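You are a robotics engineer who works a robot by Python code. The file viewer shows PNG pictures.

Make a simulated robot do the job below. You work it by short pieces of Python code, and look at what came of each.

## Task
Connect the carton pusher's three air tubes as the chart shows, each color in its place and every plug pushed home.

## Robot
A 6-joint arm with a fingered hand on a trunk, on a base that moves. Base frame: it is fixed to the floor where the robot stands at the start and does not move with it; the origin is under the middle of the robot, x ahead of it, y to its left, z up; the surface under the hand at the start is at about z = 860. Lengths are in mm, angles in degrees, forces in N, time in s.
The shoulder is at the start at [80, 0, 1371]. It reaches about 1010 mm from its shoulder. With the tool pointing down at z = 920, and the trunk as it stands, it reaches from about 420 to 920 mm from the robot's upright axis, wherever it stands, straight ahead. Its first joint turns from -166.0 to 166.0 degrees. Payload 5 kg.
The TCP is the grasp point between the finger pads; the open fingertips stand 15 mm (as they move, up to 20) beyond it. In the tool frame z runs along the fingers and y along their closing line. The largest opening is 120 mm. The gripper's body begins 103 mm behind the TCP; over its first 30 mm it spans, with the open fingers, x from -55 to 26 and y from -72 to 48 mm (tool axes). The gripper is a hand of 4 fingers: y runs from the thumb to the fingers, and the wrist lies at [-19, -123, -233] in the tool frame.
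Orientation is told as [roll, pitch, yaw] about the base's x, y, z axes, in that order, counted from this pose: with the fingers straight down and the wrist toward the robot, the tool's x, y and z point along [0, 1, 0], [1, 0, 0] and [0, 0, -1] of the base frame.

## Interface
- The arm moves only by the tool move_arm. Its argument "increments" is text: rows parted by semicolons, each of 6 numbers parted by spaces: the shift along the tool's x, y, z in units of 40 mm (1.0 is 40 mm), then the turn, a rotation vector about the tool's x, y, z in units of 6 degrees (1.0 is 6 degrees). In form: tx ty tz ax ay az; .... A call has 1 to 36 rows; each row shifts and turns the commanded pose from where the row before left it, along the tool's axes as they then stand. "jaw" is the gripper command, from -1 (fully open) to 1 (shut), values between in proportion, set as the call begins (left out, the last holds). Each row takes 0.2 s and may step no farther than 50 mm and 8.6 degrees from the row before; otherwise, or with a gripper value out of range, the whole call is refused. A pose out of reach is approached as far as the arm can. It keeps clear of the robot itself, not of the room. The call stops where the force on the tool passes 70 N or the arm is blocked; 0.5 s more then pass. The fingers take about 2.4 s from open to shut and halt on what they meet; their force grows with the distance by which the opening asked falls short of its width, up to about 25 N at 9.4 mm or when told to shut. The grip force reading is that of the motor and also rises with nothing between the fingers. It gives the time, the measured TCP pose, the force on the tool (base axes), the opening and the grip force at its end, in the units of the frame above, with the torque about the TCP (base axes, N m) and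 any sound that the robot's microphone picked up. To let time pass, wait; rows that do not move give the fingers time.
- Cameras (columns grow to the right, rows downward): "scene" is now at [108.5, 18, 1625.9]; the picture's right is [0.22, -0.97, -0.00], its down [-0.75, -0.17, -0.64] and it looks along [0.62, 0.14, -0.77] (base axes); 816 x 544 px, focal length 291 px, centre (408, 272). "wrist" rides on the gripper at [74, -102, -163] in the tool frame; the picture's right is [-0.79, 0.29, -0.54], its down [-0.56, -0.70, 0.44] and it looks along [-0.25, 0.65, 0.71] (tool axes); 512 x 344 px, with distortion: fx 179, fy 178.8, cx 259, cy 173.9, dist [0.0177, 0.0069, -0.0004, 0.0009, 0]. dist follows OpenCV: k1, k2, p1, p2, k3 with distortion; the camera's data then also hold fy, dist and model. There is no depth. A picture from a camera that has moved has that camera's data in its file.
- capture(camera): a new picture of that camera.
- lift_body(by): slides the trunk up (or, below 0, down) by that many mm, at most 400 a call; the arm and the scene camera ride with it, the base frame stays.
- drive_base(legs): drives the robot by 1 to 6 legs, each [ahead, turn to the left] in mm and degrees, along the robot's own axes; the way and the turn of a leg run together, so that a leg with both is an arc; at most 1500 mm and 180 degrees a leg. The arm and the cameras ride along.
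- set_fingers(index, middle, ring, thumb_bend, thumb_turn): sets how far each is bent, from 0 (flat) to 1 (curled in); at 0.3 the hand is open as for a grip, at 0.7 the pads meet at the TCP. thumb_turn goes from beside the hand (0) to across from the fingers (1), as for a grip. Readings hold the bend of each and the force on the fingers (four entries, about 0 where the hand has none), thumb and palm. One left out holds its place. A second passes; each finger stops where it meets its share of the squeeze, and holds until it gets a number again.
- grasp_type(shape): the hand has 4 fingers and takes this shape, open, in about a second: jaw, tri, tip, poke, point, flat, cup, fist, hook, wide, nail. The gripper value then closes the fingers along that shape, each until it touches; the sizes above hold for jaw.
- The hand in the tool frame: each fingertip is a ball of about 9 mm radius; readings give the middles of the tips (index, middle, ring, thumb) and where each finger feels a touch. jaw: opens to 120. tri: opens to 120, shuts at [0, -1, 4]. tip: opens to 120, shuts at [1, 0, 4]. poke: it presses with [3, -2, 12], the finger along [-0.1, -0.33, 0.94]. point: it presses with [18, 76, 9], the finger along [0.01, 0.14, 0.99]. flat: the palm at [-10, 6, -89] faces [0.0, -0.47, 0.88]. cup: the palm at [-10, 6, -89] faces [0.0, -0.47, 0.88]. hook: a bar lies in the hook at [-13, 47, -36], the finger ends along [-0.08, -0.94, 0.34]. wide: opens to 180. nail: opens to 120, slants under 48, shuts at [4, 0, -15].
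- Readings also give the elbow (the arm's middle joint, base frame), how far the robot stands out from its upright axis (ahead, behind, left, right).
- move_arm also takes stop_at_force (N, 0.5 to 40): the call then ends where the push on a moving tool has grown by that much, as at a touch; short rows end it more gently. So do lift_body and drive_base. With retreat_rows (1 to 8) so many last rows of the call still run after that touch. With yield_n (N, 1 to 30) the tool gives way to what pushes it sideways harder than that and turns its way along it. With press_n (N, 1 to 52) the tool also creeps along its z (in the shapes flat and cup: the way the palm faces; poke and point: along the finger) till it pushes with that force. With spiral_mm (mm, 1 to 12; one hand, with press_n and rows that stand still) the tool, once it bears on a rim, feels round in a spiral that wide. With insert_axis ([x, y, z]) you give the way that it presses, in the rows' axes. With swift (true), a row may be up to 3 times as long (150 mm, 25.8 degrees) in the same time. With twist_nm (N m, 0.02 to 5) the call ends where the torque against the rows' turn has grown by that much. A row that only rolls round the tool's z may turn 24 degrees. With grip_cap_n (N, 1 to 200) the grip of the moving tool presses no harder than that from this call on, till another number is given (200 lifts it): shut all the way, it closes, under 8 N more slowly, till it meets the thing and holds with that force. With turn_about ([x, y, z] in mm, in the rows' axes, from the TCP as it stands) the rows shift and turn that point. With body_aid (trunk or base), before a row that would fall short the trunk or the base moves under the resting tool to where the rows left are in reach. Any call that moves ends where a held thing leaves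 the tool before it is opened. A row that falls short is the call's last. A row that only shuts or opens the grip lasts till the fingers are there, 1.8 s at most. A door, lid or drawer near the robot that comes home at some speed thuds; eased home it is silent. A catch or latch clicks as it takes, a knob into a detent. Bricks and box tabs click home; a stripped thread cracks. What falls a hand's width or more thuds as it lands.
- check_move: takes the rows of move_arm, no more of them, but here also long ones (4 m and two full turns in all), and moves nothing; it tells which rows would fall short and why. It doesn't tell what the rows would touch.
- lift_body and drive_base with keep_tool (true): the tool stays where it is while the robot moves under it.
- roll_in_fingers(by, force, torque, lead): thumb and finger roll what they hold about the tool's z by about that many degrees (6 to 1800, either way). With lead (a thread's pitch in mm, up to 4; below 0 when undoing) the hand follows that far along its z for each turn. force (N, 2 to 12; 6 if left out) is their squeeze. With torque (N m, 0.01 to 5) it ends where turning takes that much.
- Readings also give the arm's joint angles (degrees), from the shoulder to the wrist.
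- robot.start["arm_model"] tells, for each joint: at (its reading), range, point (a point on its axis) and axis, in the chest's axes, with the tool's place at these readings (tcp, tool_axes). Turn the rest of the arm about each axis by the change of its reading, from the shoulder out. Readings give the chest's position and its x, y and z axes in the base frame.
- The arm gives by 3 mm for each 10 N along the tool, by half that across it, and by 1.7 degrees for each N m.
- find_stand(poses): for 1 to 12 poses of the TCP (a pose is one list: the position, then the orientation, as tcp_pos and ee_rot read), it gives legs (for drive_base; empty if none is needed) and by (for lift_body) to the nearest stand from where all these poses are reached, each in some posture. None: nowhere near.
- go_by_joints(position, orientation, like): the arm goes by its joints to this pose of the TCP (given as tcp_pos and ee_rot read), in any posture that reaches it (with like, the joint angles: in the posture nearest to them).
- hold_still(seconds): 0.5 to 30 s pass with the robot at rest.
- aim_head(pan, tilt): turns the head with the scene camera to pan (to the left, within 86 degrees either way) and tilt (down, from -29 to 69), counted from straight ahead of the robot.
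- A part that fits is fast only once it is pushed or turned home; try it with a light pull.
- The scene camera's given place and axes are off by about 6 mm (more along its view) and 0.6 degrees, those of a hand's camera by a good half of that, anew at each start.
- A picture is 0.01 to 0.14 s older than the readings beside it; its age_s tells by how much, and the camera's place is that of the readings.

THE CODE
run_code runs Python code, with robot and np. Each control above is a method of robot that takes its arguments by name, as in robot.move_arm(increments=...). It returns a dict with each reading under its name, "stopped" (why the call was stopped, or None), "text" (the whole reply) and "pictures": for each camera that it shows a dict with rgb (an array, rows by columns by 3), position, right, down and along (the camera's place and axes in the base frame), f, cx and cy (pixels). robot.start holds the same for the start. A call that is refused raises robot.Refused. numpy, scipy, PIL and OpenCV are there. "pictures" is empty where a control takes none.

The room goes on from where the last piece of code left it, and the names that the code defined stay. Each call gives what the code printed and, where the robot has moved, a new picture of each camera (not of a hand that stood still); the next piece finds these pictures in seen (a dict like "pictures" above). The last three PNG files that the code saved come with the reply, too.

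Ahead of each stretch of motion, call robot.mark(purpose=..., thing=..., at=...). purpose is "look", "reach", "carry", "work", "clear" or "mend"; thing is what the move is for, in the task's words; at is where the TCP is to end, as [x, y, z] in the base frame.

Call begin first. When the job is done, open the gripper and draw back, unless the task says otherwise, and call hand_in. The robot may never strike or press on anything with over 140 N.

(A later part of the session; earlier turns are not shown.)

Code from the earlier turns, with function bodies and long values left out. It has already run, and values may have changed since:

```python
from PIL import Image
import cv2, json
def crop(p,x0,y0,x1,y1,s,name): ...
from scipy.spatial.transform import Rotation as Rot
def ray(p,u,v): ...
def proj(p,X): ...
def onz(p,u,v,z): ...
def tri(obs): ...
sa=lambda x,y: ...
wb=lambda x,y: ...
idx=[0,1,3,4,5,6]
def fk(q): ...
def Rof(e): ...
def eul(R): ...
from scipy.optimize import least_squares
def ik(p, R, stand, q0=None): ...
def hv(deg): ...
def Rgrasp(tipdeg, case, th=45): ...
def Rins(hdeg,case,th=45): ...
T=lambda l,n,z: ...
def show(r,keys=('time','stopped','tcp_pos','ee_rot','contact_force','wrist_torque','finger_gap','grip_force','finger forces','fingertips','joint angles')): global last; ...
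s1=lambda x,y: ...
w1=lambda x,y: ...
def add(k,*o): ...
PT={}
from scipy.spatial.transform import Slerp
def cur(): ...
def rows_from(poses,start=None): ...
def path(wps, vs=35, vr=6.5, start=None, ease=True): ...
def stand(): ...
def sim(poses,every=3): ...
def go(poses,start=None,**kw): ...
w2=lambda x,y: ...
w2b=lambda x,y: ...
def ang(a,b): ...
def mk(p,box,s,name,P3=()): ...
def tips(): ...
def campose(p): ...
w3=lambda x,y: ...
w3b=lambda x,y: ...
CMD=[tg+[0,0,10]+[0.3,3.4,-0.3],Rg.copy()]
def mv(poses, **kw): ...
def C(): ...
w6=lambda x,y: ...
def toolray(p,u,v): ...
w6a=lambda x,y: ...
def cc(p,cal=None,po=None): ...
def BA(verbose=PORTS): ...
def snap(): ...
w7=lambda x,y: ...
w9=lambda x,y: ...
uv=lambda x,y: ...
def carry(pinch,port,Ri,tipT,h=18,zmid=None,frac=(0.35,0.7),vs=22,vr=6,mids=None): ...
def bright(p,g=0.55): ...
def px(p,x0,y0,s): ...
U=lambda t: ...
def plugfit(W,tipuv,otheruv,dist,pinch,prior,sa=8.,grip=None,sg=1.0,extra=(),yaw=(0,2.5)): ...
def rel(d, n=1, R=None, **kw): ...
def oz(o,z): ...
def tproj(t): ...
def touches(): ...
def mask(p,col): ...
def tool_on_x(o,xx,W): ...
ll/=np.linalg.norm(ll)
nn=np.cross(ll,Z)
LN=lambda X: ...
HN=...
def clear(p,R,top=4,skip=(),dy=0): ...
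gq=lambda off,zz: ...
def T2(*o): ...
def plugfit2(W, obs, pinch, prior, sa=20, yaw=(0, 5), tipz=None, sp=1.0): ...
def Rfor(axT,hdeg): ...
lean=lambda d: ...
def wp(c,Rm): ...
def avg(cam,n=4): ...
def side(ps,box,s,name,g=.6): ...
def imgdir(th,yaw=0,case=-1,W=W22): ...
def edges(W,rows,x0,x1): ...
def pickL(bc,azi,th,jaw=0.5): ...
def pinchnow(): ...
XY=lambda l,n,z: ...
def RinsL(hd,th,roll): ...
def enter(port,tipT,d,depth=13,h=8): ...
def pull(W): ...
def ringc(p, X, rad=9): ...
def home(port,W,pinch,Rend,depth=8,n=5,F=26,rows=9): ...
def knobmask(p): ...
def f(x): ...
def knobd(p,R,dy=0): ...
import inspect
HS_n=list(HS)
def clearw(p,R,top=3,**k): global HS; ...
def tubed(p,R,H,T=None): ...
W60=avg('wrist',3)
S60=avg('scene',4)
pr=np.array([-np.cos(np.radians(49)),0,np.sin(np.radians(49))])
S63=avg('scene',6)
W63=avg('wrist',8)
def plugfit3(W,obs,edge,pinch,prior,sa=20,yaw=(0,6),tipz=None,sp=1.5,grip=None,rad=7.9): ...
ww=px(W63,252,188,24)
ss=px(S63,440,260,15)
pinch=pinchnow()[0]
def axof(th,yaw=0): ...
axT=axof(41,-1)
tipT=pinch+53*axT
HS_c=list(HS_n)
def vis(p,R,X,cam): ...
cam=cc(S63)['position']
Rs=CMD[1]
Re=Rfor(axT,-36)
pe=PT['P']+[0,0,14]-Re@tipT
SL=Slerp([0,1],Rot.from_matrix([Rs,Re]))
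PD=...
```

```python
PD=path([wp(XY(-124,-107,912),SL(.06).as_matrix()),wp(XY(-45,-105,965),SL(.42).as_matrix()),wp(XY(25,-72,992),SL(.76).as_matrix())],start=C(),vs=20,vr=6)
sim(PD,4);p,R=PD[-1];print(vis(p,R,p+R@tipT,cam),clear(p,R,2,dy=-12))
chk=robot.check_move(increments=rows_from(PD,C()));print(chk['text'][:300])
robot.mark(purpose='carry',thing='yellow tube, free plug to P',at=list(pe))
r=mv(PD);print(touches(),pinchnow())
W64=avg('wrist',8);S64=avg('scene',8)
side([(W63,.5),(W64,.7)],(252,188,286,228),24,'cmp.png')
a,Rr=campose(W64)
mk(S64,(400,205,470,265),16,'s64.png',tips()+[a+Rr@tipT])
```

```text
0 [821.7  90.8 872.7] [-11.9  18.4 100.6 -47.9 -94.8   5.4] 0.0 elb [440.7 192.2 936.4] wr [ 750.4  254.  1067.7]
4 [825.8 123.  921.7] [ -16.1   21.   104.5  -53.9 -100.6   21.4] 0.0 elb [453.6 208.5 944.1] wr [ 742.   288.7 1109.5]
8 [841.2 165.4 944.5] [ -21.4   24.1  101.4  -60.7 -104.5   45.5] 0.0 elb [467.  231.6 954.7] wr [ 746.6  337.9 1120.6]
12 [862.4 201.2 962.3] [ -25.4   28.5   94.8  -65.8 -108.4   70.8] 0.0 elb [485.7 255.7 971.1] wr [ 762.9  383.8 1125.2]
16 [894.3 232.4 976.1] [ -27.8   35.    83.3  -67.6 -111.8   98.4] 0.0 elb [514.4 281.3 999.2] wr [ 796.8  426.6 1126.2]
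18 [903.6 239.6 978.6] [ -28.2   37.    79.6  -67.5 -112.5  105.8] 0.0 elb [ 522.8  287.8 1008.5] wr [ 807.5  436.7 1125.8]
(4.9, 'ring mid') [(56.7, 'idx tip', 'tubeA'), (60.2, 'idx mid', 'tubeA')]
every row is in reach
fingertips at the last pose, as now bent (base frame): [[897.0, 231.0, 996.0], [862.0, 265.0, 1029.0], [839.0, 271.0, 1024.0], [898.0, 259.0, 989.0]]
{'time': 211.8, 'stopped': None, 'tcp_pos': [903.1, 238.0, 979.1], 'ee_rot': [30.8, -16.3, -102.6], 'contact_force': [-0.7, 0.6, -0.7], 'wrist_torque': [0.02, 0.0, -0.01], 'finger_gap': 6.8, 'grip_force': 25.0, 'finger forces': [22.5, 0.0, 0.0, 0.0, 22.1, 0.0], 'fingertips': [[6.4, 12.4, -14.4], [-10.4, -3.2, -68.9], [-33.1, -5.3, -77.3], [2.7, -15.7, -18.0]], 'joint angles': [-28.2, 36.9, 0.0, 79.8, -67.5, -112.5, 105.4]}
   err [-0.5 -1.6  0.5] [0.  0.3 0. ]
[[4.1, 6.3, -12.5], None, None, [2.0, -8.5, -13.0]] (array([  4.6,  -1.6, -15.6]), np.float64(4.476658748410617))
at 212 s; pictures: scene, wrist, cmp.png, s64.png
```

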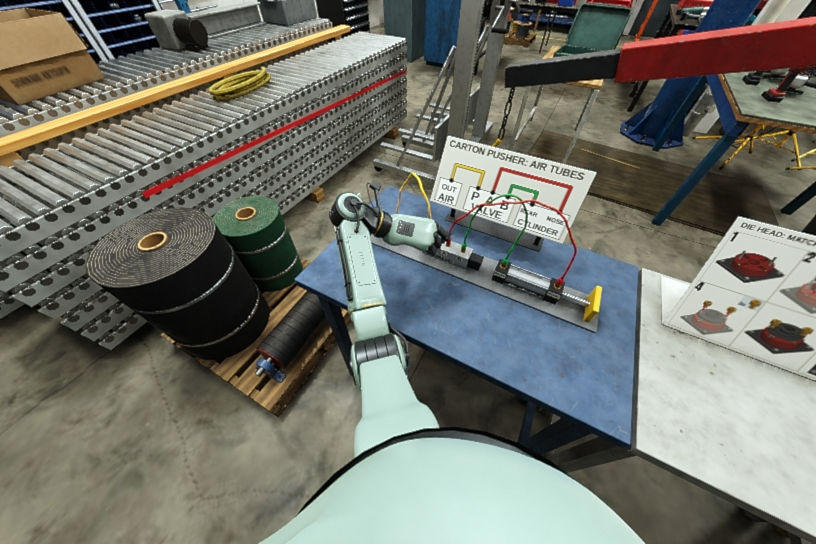

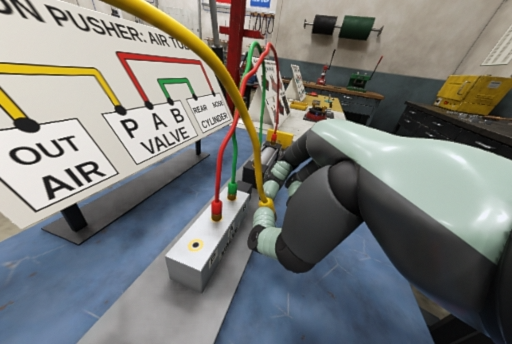

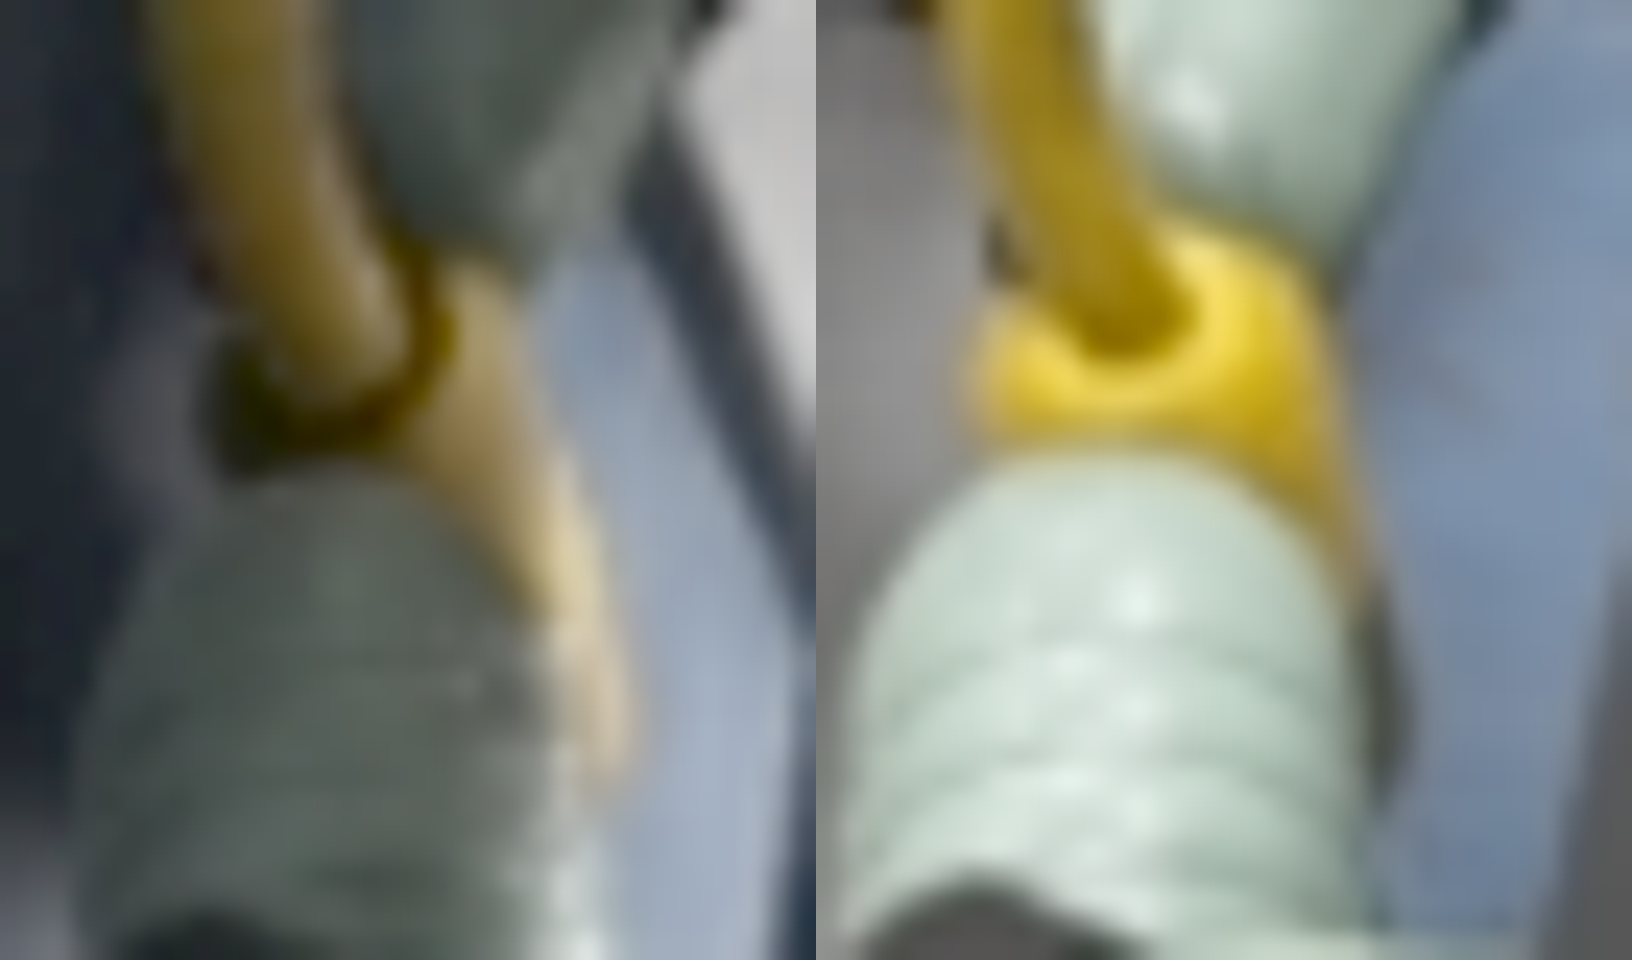

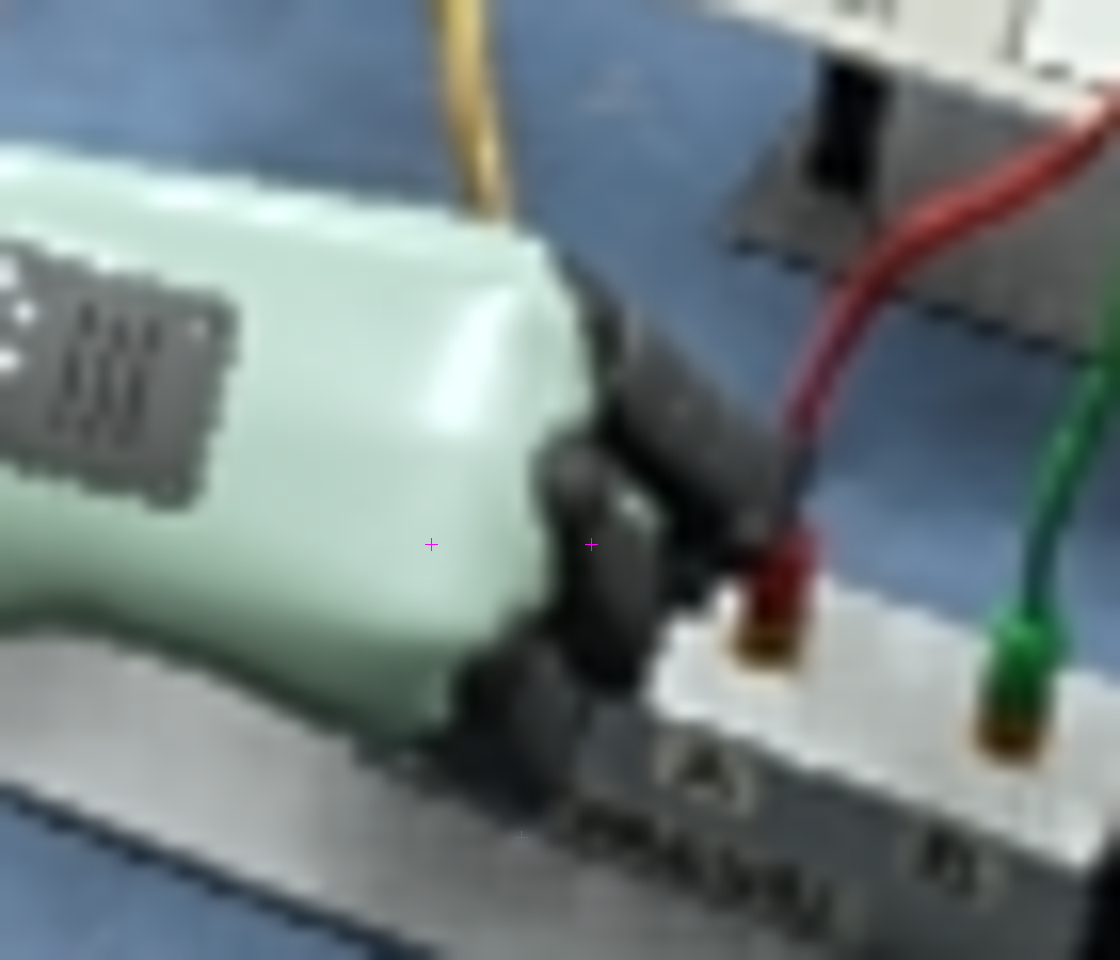

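```python
a,Rr=campose(W64)
mk(bright(S64,.5),(418,243,448,268),36,'s64b.png')
mk(W64,(180,228,216,260),28,'w64p.png',[PT['P']])
im=W64['rgb'].astype(float)
for v in range(199,222): print(v,np.round(im[v,270:281,2]-im[v,270:281,0]).astype(int))
```

```text
199 [-137  -99  -54  -14   12   26   33   35   33   33   37]
200 [-167 -132  -78  -23   12   28   34   35   35   36   39]
201 [-180 -150  -96  -34    8   27   33   36   38   40   43]
202 [-183 -159 -108  -46    1   23   31   34   37   40   44]
203 [-180 -159 -115  -56   -5   22   30   32   33   37   42]
204 [-171 -154 -118  -62   -6   24   34   34   33   36   40]
205 [-157 -147 -120  -67  -10   27   39   40   38   39   41]
206 [-135 -137 -118  -72  -16   25   40   43   43   43   45]
207 [-103 -117 -110  -76  -24   20   41   46   47   47   49]
208 [-63 -87 -95 -78 -34  13  40  48  49  50  50]
209 [-29 -53 -73 -73 -41   5  36  47  50  50  51]
210 [ -7 -25 -49 -61 -42  -1  32  45  49  51  51]
211 [  3  -8 -27 -46 -39  -7  26  42  48  50  51]
212 [  6   1 -13 -31 -33  -8  22  40  45  48  49]
213 [  8   5  -3 -18 -22  -6  19  37  43  47  48]
214 [  8   7   3  -6 -11  -3  16  34  42  45  46]
215 [ 8  8  6  0 -5 -3 12 30 40 44 45]
216 [ 8  8  7  3 -3 -3 10 27 39 42 44]
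217 [ 8  8  6  4 -2 -4  7 26 38 43 44]
218 [ 8  7  6  4 -2 -3  8 26 38 43 44]
219 [ 8  8  7  4  0  0 12 28 39 44 45]
220 [ 8  7  8  6  3  6 18 32 40 44 45]
221 [ 7  7  7  6  7 13 24 35 42 45 46]
at 212 s; pictures: s64b.png, w64p.png
```

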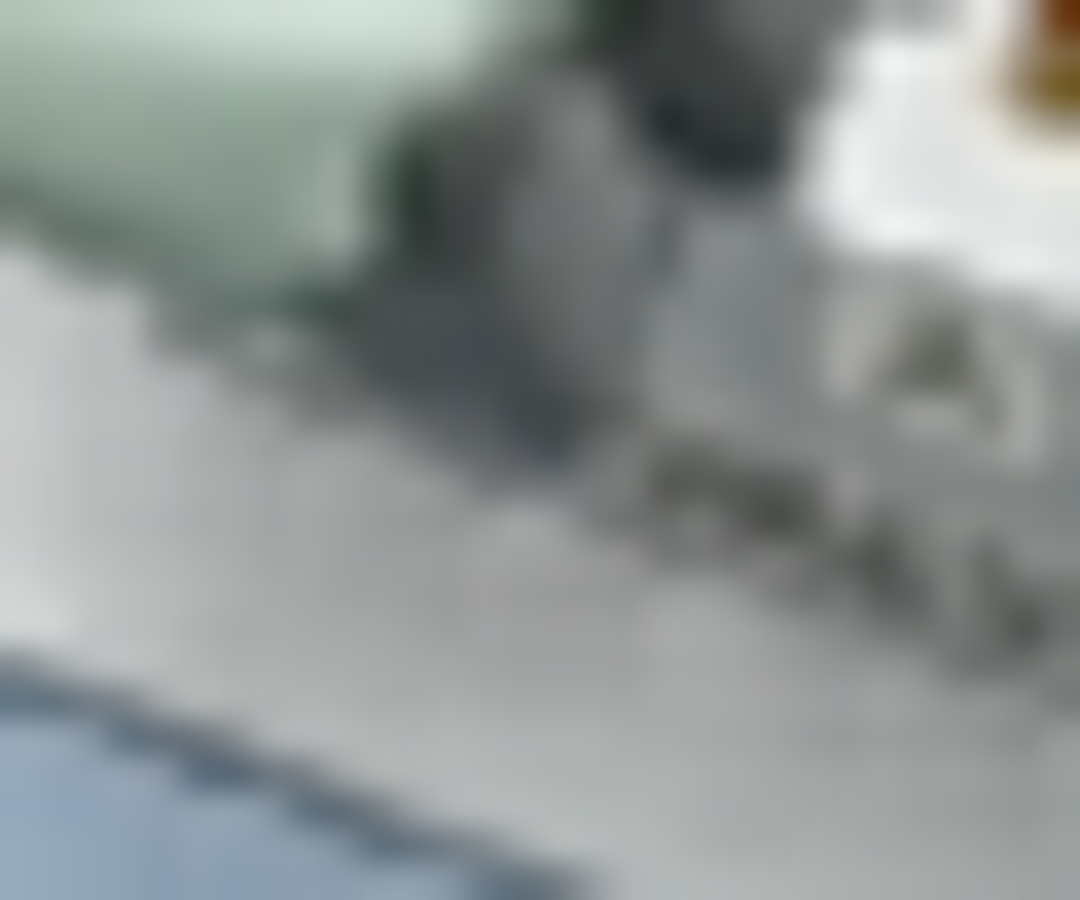

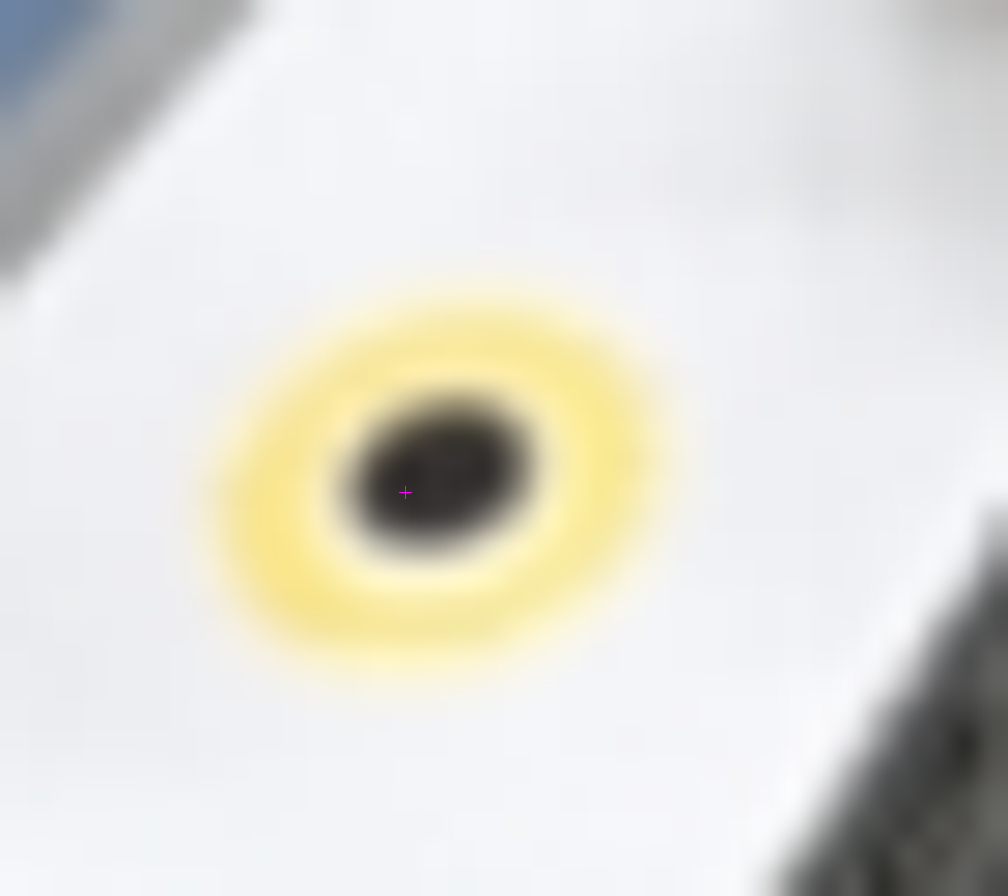

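```python
portP=oz(px(W64,180,228,28)(437,478),918.4);print(portP-PT['P'],LN(portP))
ww=px(W64,252,188,24);pinch=pinchnow()[0]
E=[ww(*u) for u in[(508,330),(530,420),(562,560),(596,700),(160,380)]]
tipT,axT=plugfit3(W64,[(ww(312,305),59.5,.8)],E,pinch,axof(42),yaw=(-1.5,2.5),grip=(53.6,1))
t2,a2=plugfit3(W64,[(ww(312,305),59.5,.8),((S64,432.2,255.8),0,1.)],E,pinch,axof(42),yaw=(-1.5,2.5),grip=(53.6,1))
for yw in(-6,0,4): plugfit3(W64,[(ww(312,305),59.5,.8)],E,pinch,axof(42),yaw=(yw,.3),grip=(53.6,1))
```

```text
[-1.1 -0.9 -0. ] [ 49.1   0.8 918.4]
tip [-33.63  -1.67  21.62] sd [1.12 2.56 1.21] theta 44.0 yaw -1.9 grip at 53.3 off [0.1  1.77 0.19] cost 2.29 | base tip [884.19 234.85 943.12] axis [-0.31 -0.18 -0.94]
tip [-33.84  -2.49  21.3 ] sd [0.96 1.84 1.02] theta 43.7 yaw -2.7 grip at 53.2 off [0.05 1.62 0.16] cost 2.39 | base tip [884.03 235.74 943.05] axis [-0.31 -0.16 -0.94]
tip [-34.75  -5.73  20.24] sd [0.87 0.94 1.04] theta 42.3 yaw -6.0 grip at 53.3 off [-0.04  1.51  0.19] cost 2.04 | base tip [883.45 239.18 942.57] axis [-0.32 -0.1  -0.94]
tip [-33.02   0.24  22.18] sd [0.81 0.91 0.94] theta 44.9 yaw -0.0 grip at 53.3 off [0.19 1.89 0.19] cost 2.41 | base tip [884.57 232.84 943.49] axis [-0.3  -0.21 -0.93]
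tip [-31.57   4.23  23.18] sd [0.77 0.89 0.88] theta 46.6 yaw 4.0 grip at 53.3 off [0.38 2.17 0.15] cost 2.79 | base tip [885.44 228.68 944.51] axis [-0.28 -0.28 -0.92]
at 212 s; pictures: none, as the robot has not moved
```

```python
tipT=np.array([-33.7,-2.2,21.4]);axT=axof(43.9,-2.2)
Re=Rfor(axT,-36);pe=portP+[0,0,11]-Re@tipT
SL=Slerp([0,1],Rot.from_matrix([CMD[1],Re]))
PE=path([wp(XY(42,-28,992),SL(.7).as_matrix()),(pe+[0,0,5]-nn*4,Re),(pe,Re)],start=C(),vs=14,vr=5)
sim(PE,2)
for p,R in PE: print(LN(p+R@tipT),clear(p,R,1,dy=-12))
robot.mark(purpose='carry',thing='yellow tube, free plug to P',at=list(pe))
r=mv(PE);print(touches(),pinchnow())
W65=avg('wrist',8);S65=avg('scene',8)
side([(W64,.8),(W65,.8)],(252,188,286,228),24,'cmp.png')
a,Rr=campose(W65);print(a+Rr@tipT-portP)
mk(W65,(225,170,315,270),10,'w65.png',[portP,a+Rr@tipT])
mk(bright(S65,.7),(400,205,470,265),16,'s65.png',[a+Rr@tipT,portP])
```

```text
0 [908.3 240.2 978.6] [ -28.1   37.8   77.9  -67.1 -112.5  108.6] 0.0 elb [ 526.9  289.2 1012.7] wr [ 813.4  438.3 1125.2]
2 [928.5 242.3 978.3] [ -27.5   41.5   70.6  -65.4 -112.5  120.2] 0.0 elb [ 544.5  295.  1031.1] wr [ 838.3  444.1 1123. ]
4 [949.9 244.  977.7] [ -26.8   45.8   62.   -63.1 -112.   132.5] 0.0 elb [ 564.1  300.7 1054.3] wr [ 865.   449.  1121.1]
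6 [974.  245.3 975. ] [ -26.    51.1   50.8  -60.2 -110.   144.8] 0.0 elb [ 586.4  306.4 1085.2] wr [ 893.9  452.6 1117.7]
8 [982.2 244.2 968.6] [ -25.7   53.    46.   -59.1 -108.5  148.9] 0.0 elb [ 593.7  307.3 1096.2] wr [ 903.3  452.1 1111.2]
[ 13.8 -78.4 943.1] [(53.1, 'idx tip', 'tubeA')]
[ 19.5 -68.  942.1] [(45.9, 'idx tip', 'tubeA')]
[ 25.2 -57.1 941.1] [(38.7, 'idx tip', 'tubeA')]
[ 30.9 -45.7 940.2] [(32.1, 'idx tip', 'tubeA')]
[ 36.4 -33.8 939.3] [(26.6, 'idx tip', 'tubeA')]
[ 41.9 -21.  938.1] [(21.6, 'idx mid', 'tubeA')]
[ 47.2  -8.1 935.9] [(16.8, 'idx mid', 'tubeA')]
[ 49.3  -1.3 932.7] [(14.8, 'idx mid', 'tubeA')]
[ 49.1   0.8 929.4] [(13.1, 'idx mid', 'tubeA')]
{'time': 214.1, 'stopped': None, 'tcp_pos': [981.0, 243.1, 968.5], 'ee_rot': [46.1, -2.2, -123.5], 'contact_force': [-0.5, 0.4, -0.1], 'wrist_torque': [0.08, 0.0, -0.04], 'finger_gap': 7.0, 'grip_force': 24.8, 'finger forces': [23.7, 0.1, 0.1, 0.1, 23.3, 0.0], 'fingertips': [[4.7, 12.4, -15.1], [-10.4, -3.2, -68.9], [-33.1, -5.3, -77.3], [3.9, -16.4, -16.2]], 'joint angles': [-25.8, 52.1, 0.0, 47.9, -59.4, -108.7, 147.9]}
   err [-1.2 -1.1 -0.1] [-0.   0.   0.4]
[[2.6, 6.2, -12.9], None, None, [2.0, -9.0, -12.0]] (array([  4.3,  -2. , -15. ]), np.float64(-1.3923316172772253))
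[-2.3  1.  10.7]
at 215 s; pictures: scene, wrist, cmp.png, w65.png, s65.png
```

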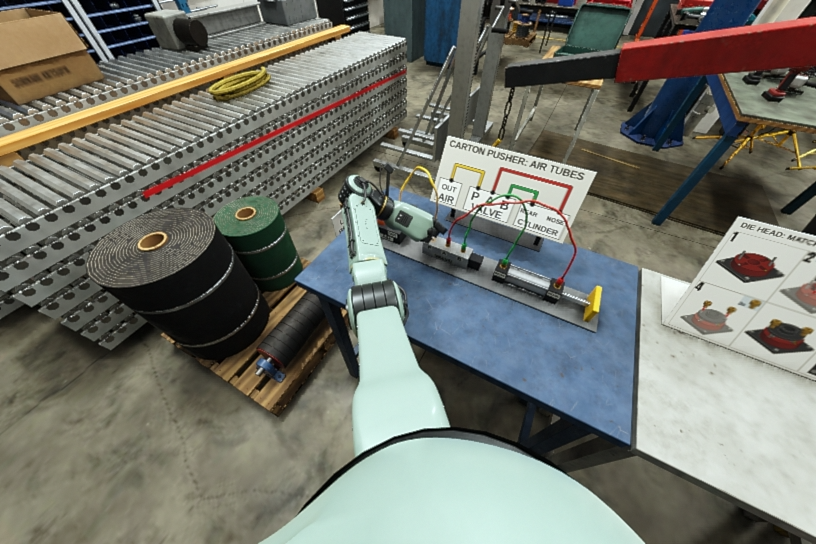

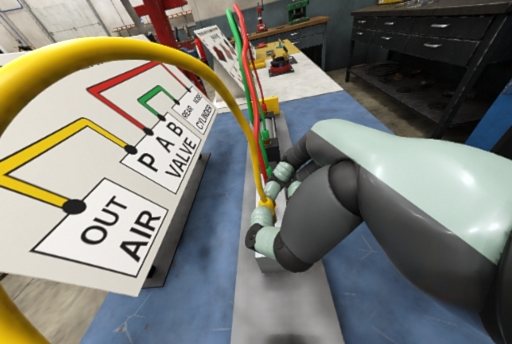

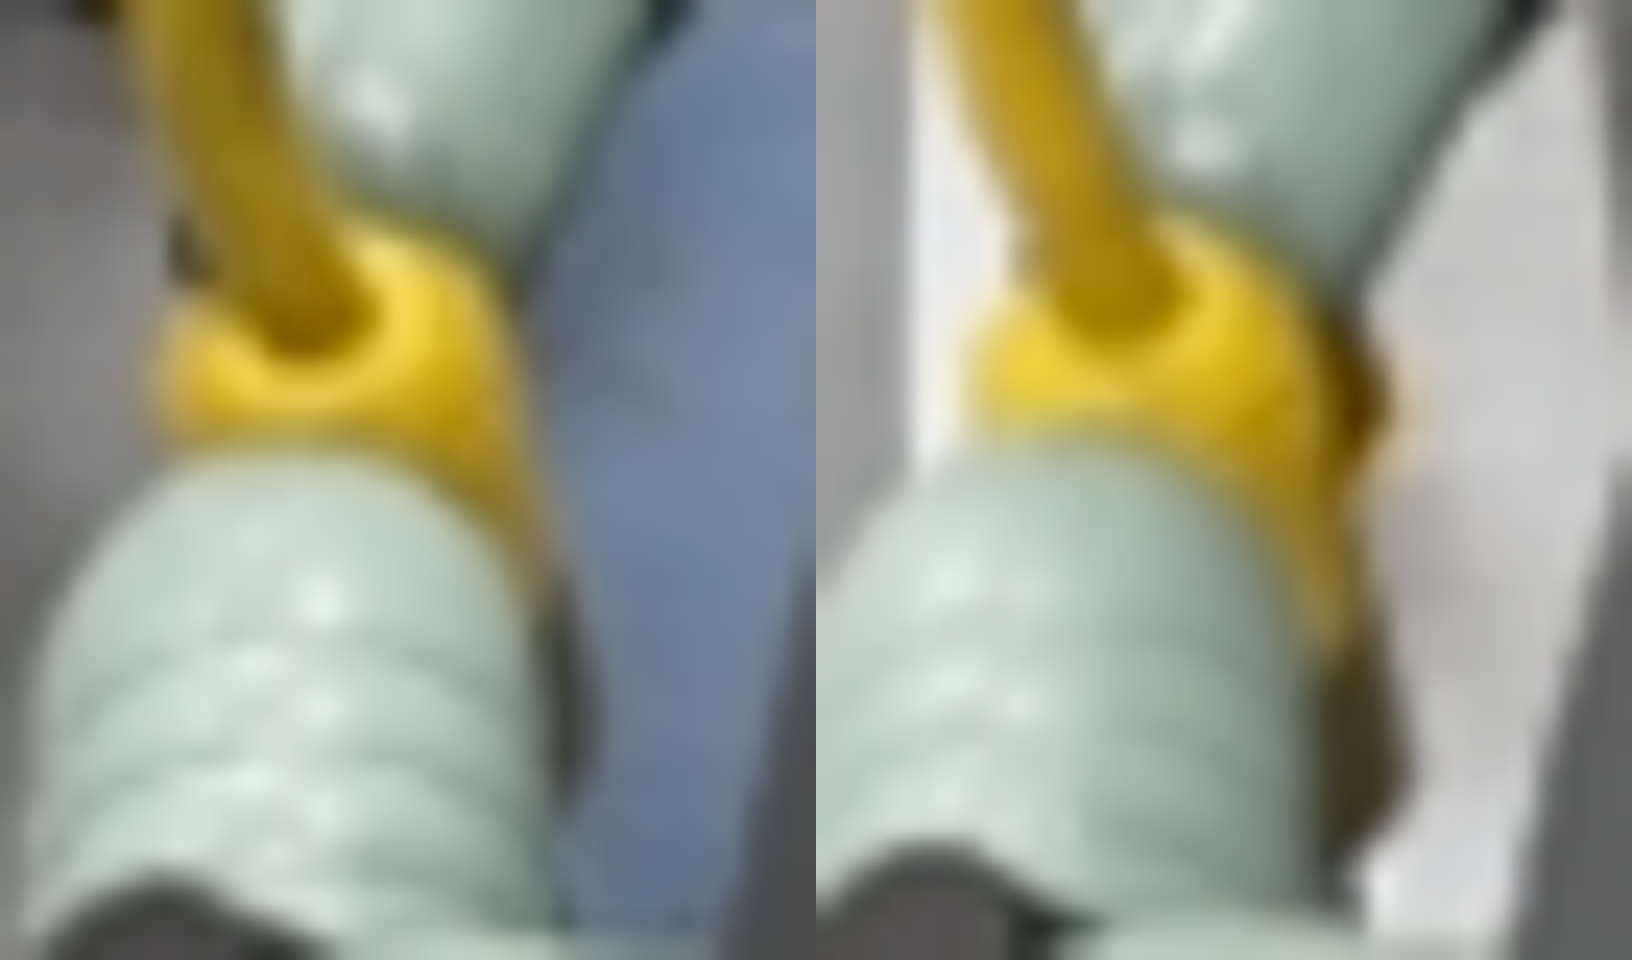

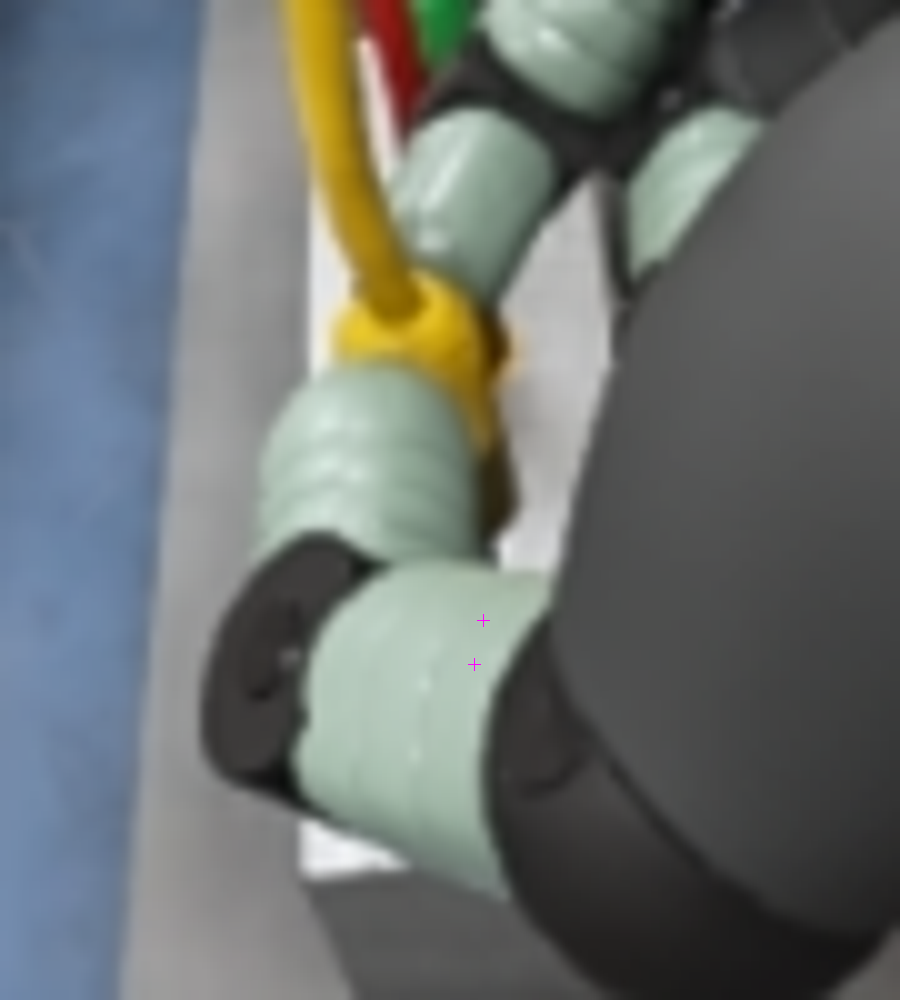

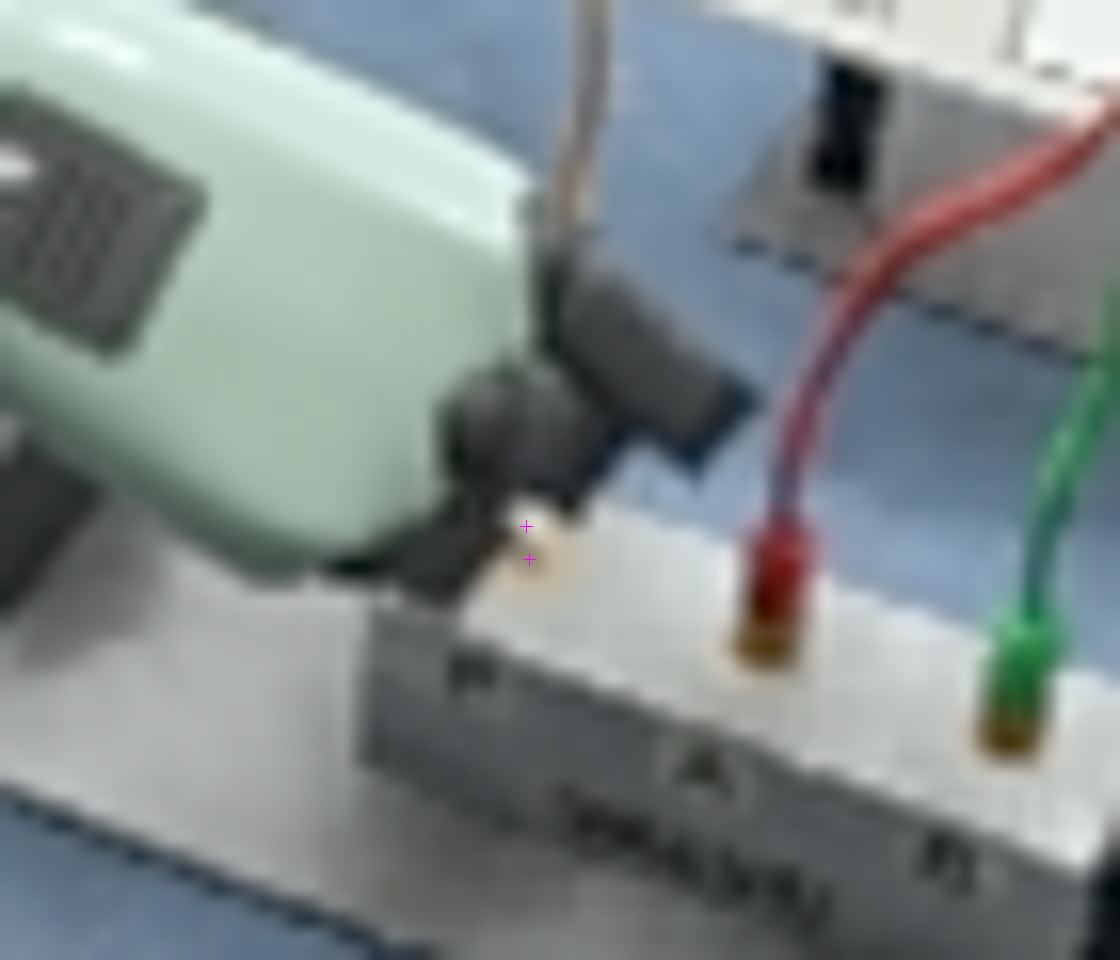

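```python
def circ(t,u,dd,rad,n=72):
    e1=np.cross(u,[0,1,0]);e1/=np.linalg.norm(e1);e2=np.cross(u,e1);ph=np.linspace(0,2*np.pi,n)[:,None]
    return t-u*dd+rad*(np.cos(ph)*e1+np.sin(ph)*e2)
def projN(p,X):
    c=(X-p['position'])@np.array([p['right'],p['down'],p['along']]).T
    if 'dist' in p:
        K=np.array([[p['f'],0,p['cx']],[0,p.get('fy',p['f']),p['cy']],[0,0,1]])
        return cv2.projectPoints(c.reshape(-1,1,3),np.zeros(3),np.zeros(3),K,np.array(p['dist']))[0][:,0]
    return np.c_[p['cx']+p['f']*c[:,0]/c[:,2],p['cy']+p['f']*c[:,1]/c[:,2]]
def plugfit4(W,obs,edge,rims,pinch,prior,sa=20,yaw=(0,10),sp=1.5,grip=(53.5,1.5),rad=7.9):
    a,Rr=campose(W);cw=cc(W)
    rays=[Rr.T@ray(cw,e[1],e[2])[1] for e in edge];o=Rr.T@(cw['position']-a)
    def f(x):
        u=x[3:]/np.linalg.norm(x[3:]);t=x[:3];d=pinch-t
        res=[(d-(d@u)*u)/sp,[np.linalg.norm(x[3:])-1],(u-prior)/np.radians(sa),[(np.degrees(u[1])-yaw[0])/yaw[1]],[((t-pinch)@u-grip[0])/grip[1]]]
        for (p2,uu,vv),dd,s_ in obs: res.append((proj(cc(p2),a+Rr@(t-u*dd))-[uu,vv])/s_)
        for v in rays:
            n_=np.cross(v,u);n_/=np.linalg.norm(n_);res.append([(abs((t-o)@n_)-rad)/.4])
        for (p2,uu,vv),dd in rims:
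            v=Rr.T@ray(cw,uu,vv)[1];c=t-u*dd;X=o+v*((c-o)@u)/(v@u);res.append([(np.linalg.norm(X-c)-rad)/.5])
        return np.concatenate(res)
    s=least_squares(f,np.r_[pinch+53*prior,prior]);u=s.x[3:]/np.linalg.norm(s.x[3:])
    sd=np.sqrt(np.diag(np.linalg.inv(s.jac.T@s.jac)))
    with np.printoptions(precision=2): print('tip',s.x[:3],'sd',sd[:3],'theta',np.degrees(np.arctan2(u[2],abs(u[0]))).round(1),'yaw',np.degrees(np.arcsin(u[1])).round(1),'grip at',((s.x[:3]-pinch)@u).round(1),'off',(s.x[:3]-pinch)-((s.x[:3]-pinch)@u)*u,'cost',round(s.cost,2),'| base tip',a+Rr@s.x[:3],'axis',Rr@u)
    return s.x[:3],u
def overlay(W,t,u,box,s,g=.7):
    a,Rr=campose(W);x0,y0,x1,y1=box
    im=np.array(Image.fromarray(bright(W,g)['rgb']).crop(box).resize(((x1-x0)*s,(y1-y0)*s),Image.BICUBIC))
    for dd,rd in((59.5,3),(58,7.75),(41.5,7.9),(30,7.9),(30,3),(0,3)):
        U=(projN(cc(W),a+circ(t,u,dd,rd)@Rr.T)+.5-[x0,y0])*s
        cv2.polylines(im,[U.round().astype(np.int32)],True,(255,0,255),1)
    return im
ww=px(W64,252,188,24)
t64,u64=plugfit4(W64,[(ww(312,305),59.5,.8)],[ww(*u) for u in[(508,330),(530,420),(562,560),(596,700),(160,380)]],[(ww(585,780),30),(ww(565,810),30),(ww(545,620),41.5)],np.array([4.6,-1.6,-15.6]),axof(43))
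ww=px(W65,252,188,24);pinch=pinchnow()[0]
t65,u65=plugfit4(W65,[(ww(305,285),59.5,.8)],[ww(*u) for u in[(515,380),(545,540),(572,660),(596,760),(155,370)]],[(ww(585,825),30),(ww(562,855),30),(ww(530,645),41.5),(ww(508,672),41.5)],pinch,axof(43))
Image.fromarray(np.hstack([overlay(W64,t64,u64,(252,188,286,236),22),overlay(W65,t65,u65,(252,188,286,236),22)])).save('cmp.png')
a,Rr=campose(W65);print(a+Rr@t65-portP)
mk(S65,(422,228,446,250),44,'s65b.png',[a+Rr@t65,a+Rr@(t65-10*u65),portP])
```

```text
tip [-34.24  -4.62  20.39] sd [0.88 2.05 1.28] theta 42.7 yaw -4.9 grip at 53.0 off [-0.03  1.47  0.15] cost 2.19 | base tip [883.73 238.07 943.01] axis [-0.32 -0.12 -0.94]
tip [-34.71 -11.8   18.1 ] sd [0.86 2.12 1.37] theta 40.1 yaw -12.9 grip at 52.1 off [-0.19  1.85  0.43] cost 3.96 | base tip [976.36 259.97 930.3 ] axis [ 0.05  0.19 -0.98]
[ 0.4 10.7 11.9]
at 215 s; pictures: cmp.png, s65b.png
```

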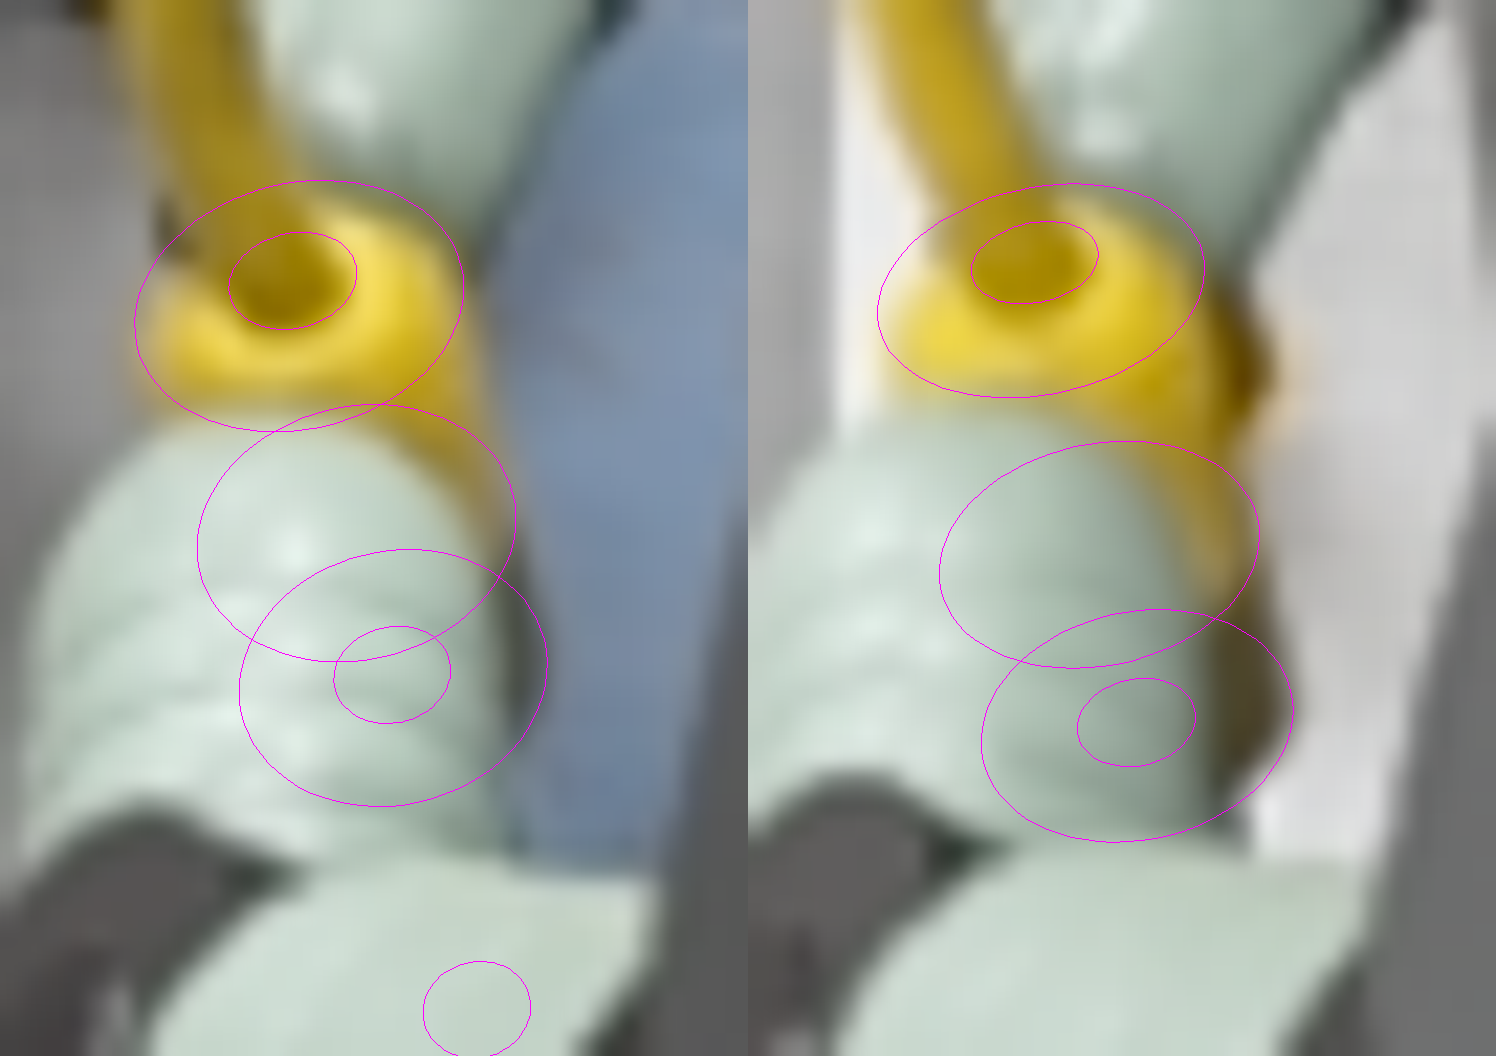

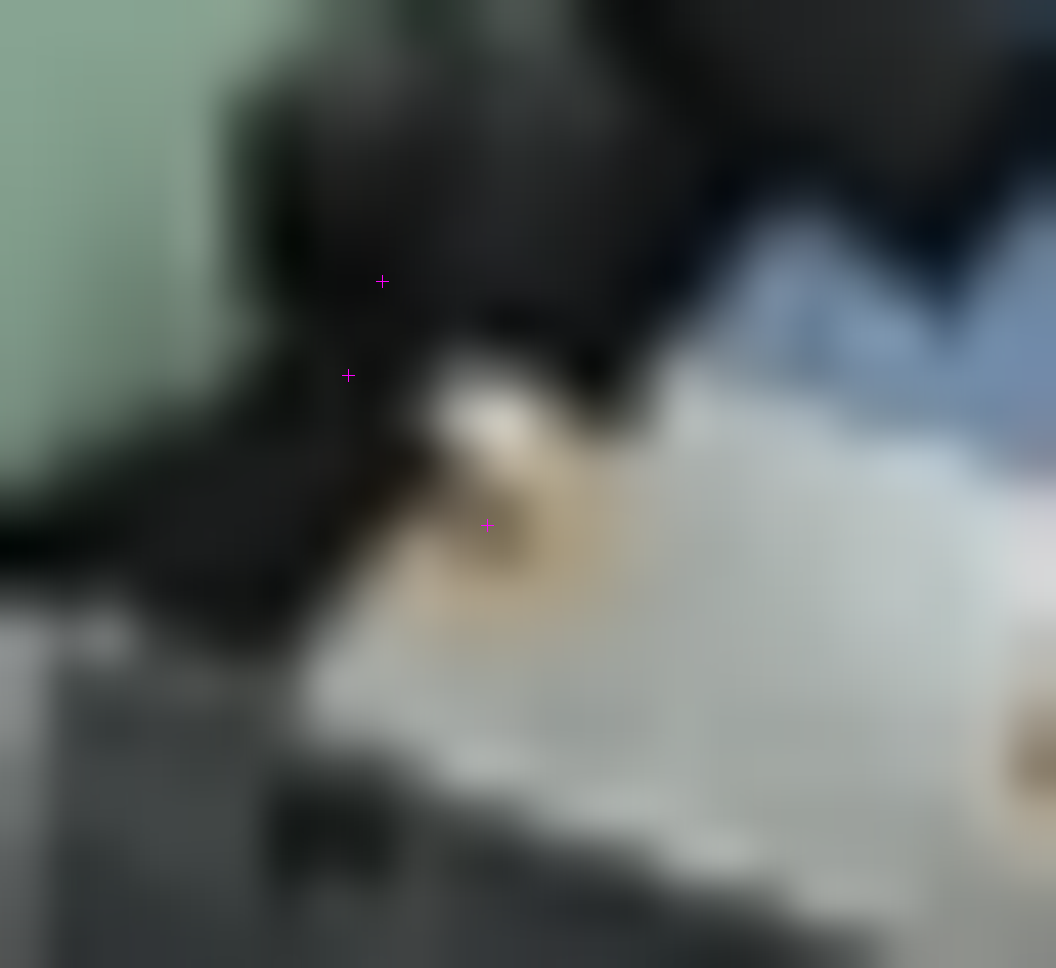

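```python
ww=px(W63,252,188,24);ss=px(S63,440,260,15);p63=np.array([2.7,-1.5,-15.2])
E63=[ww(*u) for u in[(519,320),(559,440),(604,570),(644,700),(205,400)]];R63=[(ww(632,775),30),(ww(605,800),30)]
ta,ua=plugfit4(W63,[(ww(339,345),59.5,.8)],E63,R63,p63,axof(42))
tb,ub=plugfit4(W63,[(ww(339,345),59.5,.8),(ss(805,682),0,.5),(ss(665,603),30,.7)],E63,R63,p63,axof(42))
Image.fromarray(np.hstack([overlay(W63,ta,ua,(252,188,286,236),22,.5),overlay(W63,tb,ub,(252,188,286,236),22,.5)])).save('cmp.png')
for W in (W63,W64,W65):
    im=W['rgb'].astype(float)
    print([(v,im[v,275].round().astype(int).tolist()) for v in range(210,226,1)])
```

```text
tip [-37.11  -0.37  20.79] sd [0.9  1.89 1.25] theta 42.0 yaw -0.8 grip at 53.6 off [0.04 1.9  0.08] cost 8.24 | base tip [804.97  46.19 869.62] axis [-0.36 -0.93 -0.07]
tip [-37.19  -0.45  20.88] sd [0.73 1.4  0.94] theta 42.0 yaw -1.0 grip at 53.8 off [0.06 1.98 0.12] cost 8.38 | base tip [804.86  46.11 869.59] axis [-0.37 -0.93 -0.07]
[(210, [180, 160, 110]), (211, [180, 160, 105]), (212, [168, 149, 97]), (213, [155, 137, 94]), (214, [165, 151, 117]), (215, [146, 135, 109]), (216, [120, 112, 91]), (217, [109, 104, 85]), (218, [108, 104, 87]), (219, [132, 130, 116]), (220, [123, 122, 112]), (221, [126, 128, 120]), (222, [118, 124, 118]), (223, [119, 127, 123]), (224, [150, 160, 155]), (225, [154, 164, 159])]
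[(210, [105, 106, 104]), (211, [97, 96, 90]), (212, [78, 77, 70]), (213, [62, 63, 56]), (214, [50, 53, 47]), (215, [46, 49, 43]), (216, [44, 48, 41]), (217, [46, 50, 42]), (218, [46, 50, 43]), (219, [44, 49, 44]), (220, [50, 57, 56]), (221, [60, 70, 73]), (222, [76, 89, 96]), (223, [84, 98, 108]), (224, [80, 96, 106]), (225, [70, 88, 94])]
[(210, [140, 131, 116]), (211, [136, 126, 110]), (212, [121, 112, 93]), (213, [103, 93, 74]), (214, [86, 78, 60]), (215, [77, 70, 54]), (216, [66, 59, 45]), (217, [57, 51, 36]), (218, [54, 48, 32]), (219, [49, 43, 27]), (220, [47, 41, 25]), (221, [52, 47, 34]), (222, [90, 86, 78]), (223, [168, 167, 164]), (224, [217, 217, 218]), (225, [214, 217, 216])]
at 215 s; pictures: cmp.png
```

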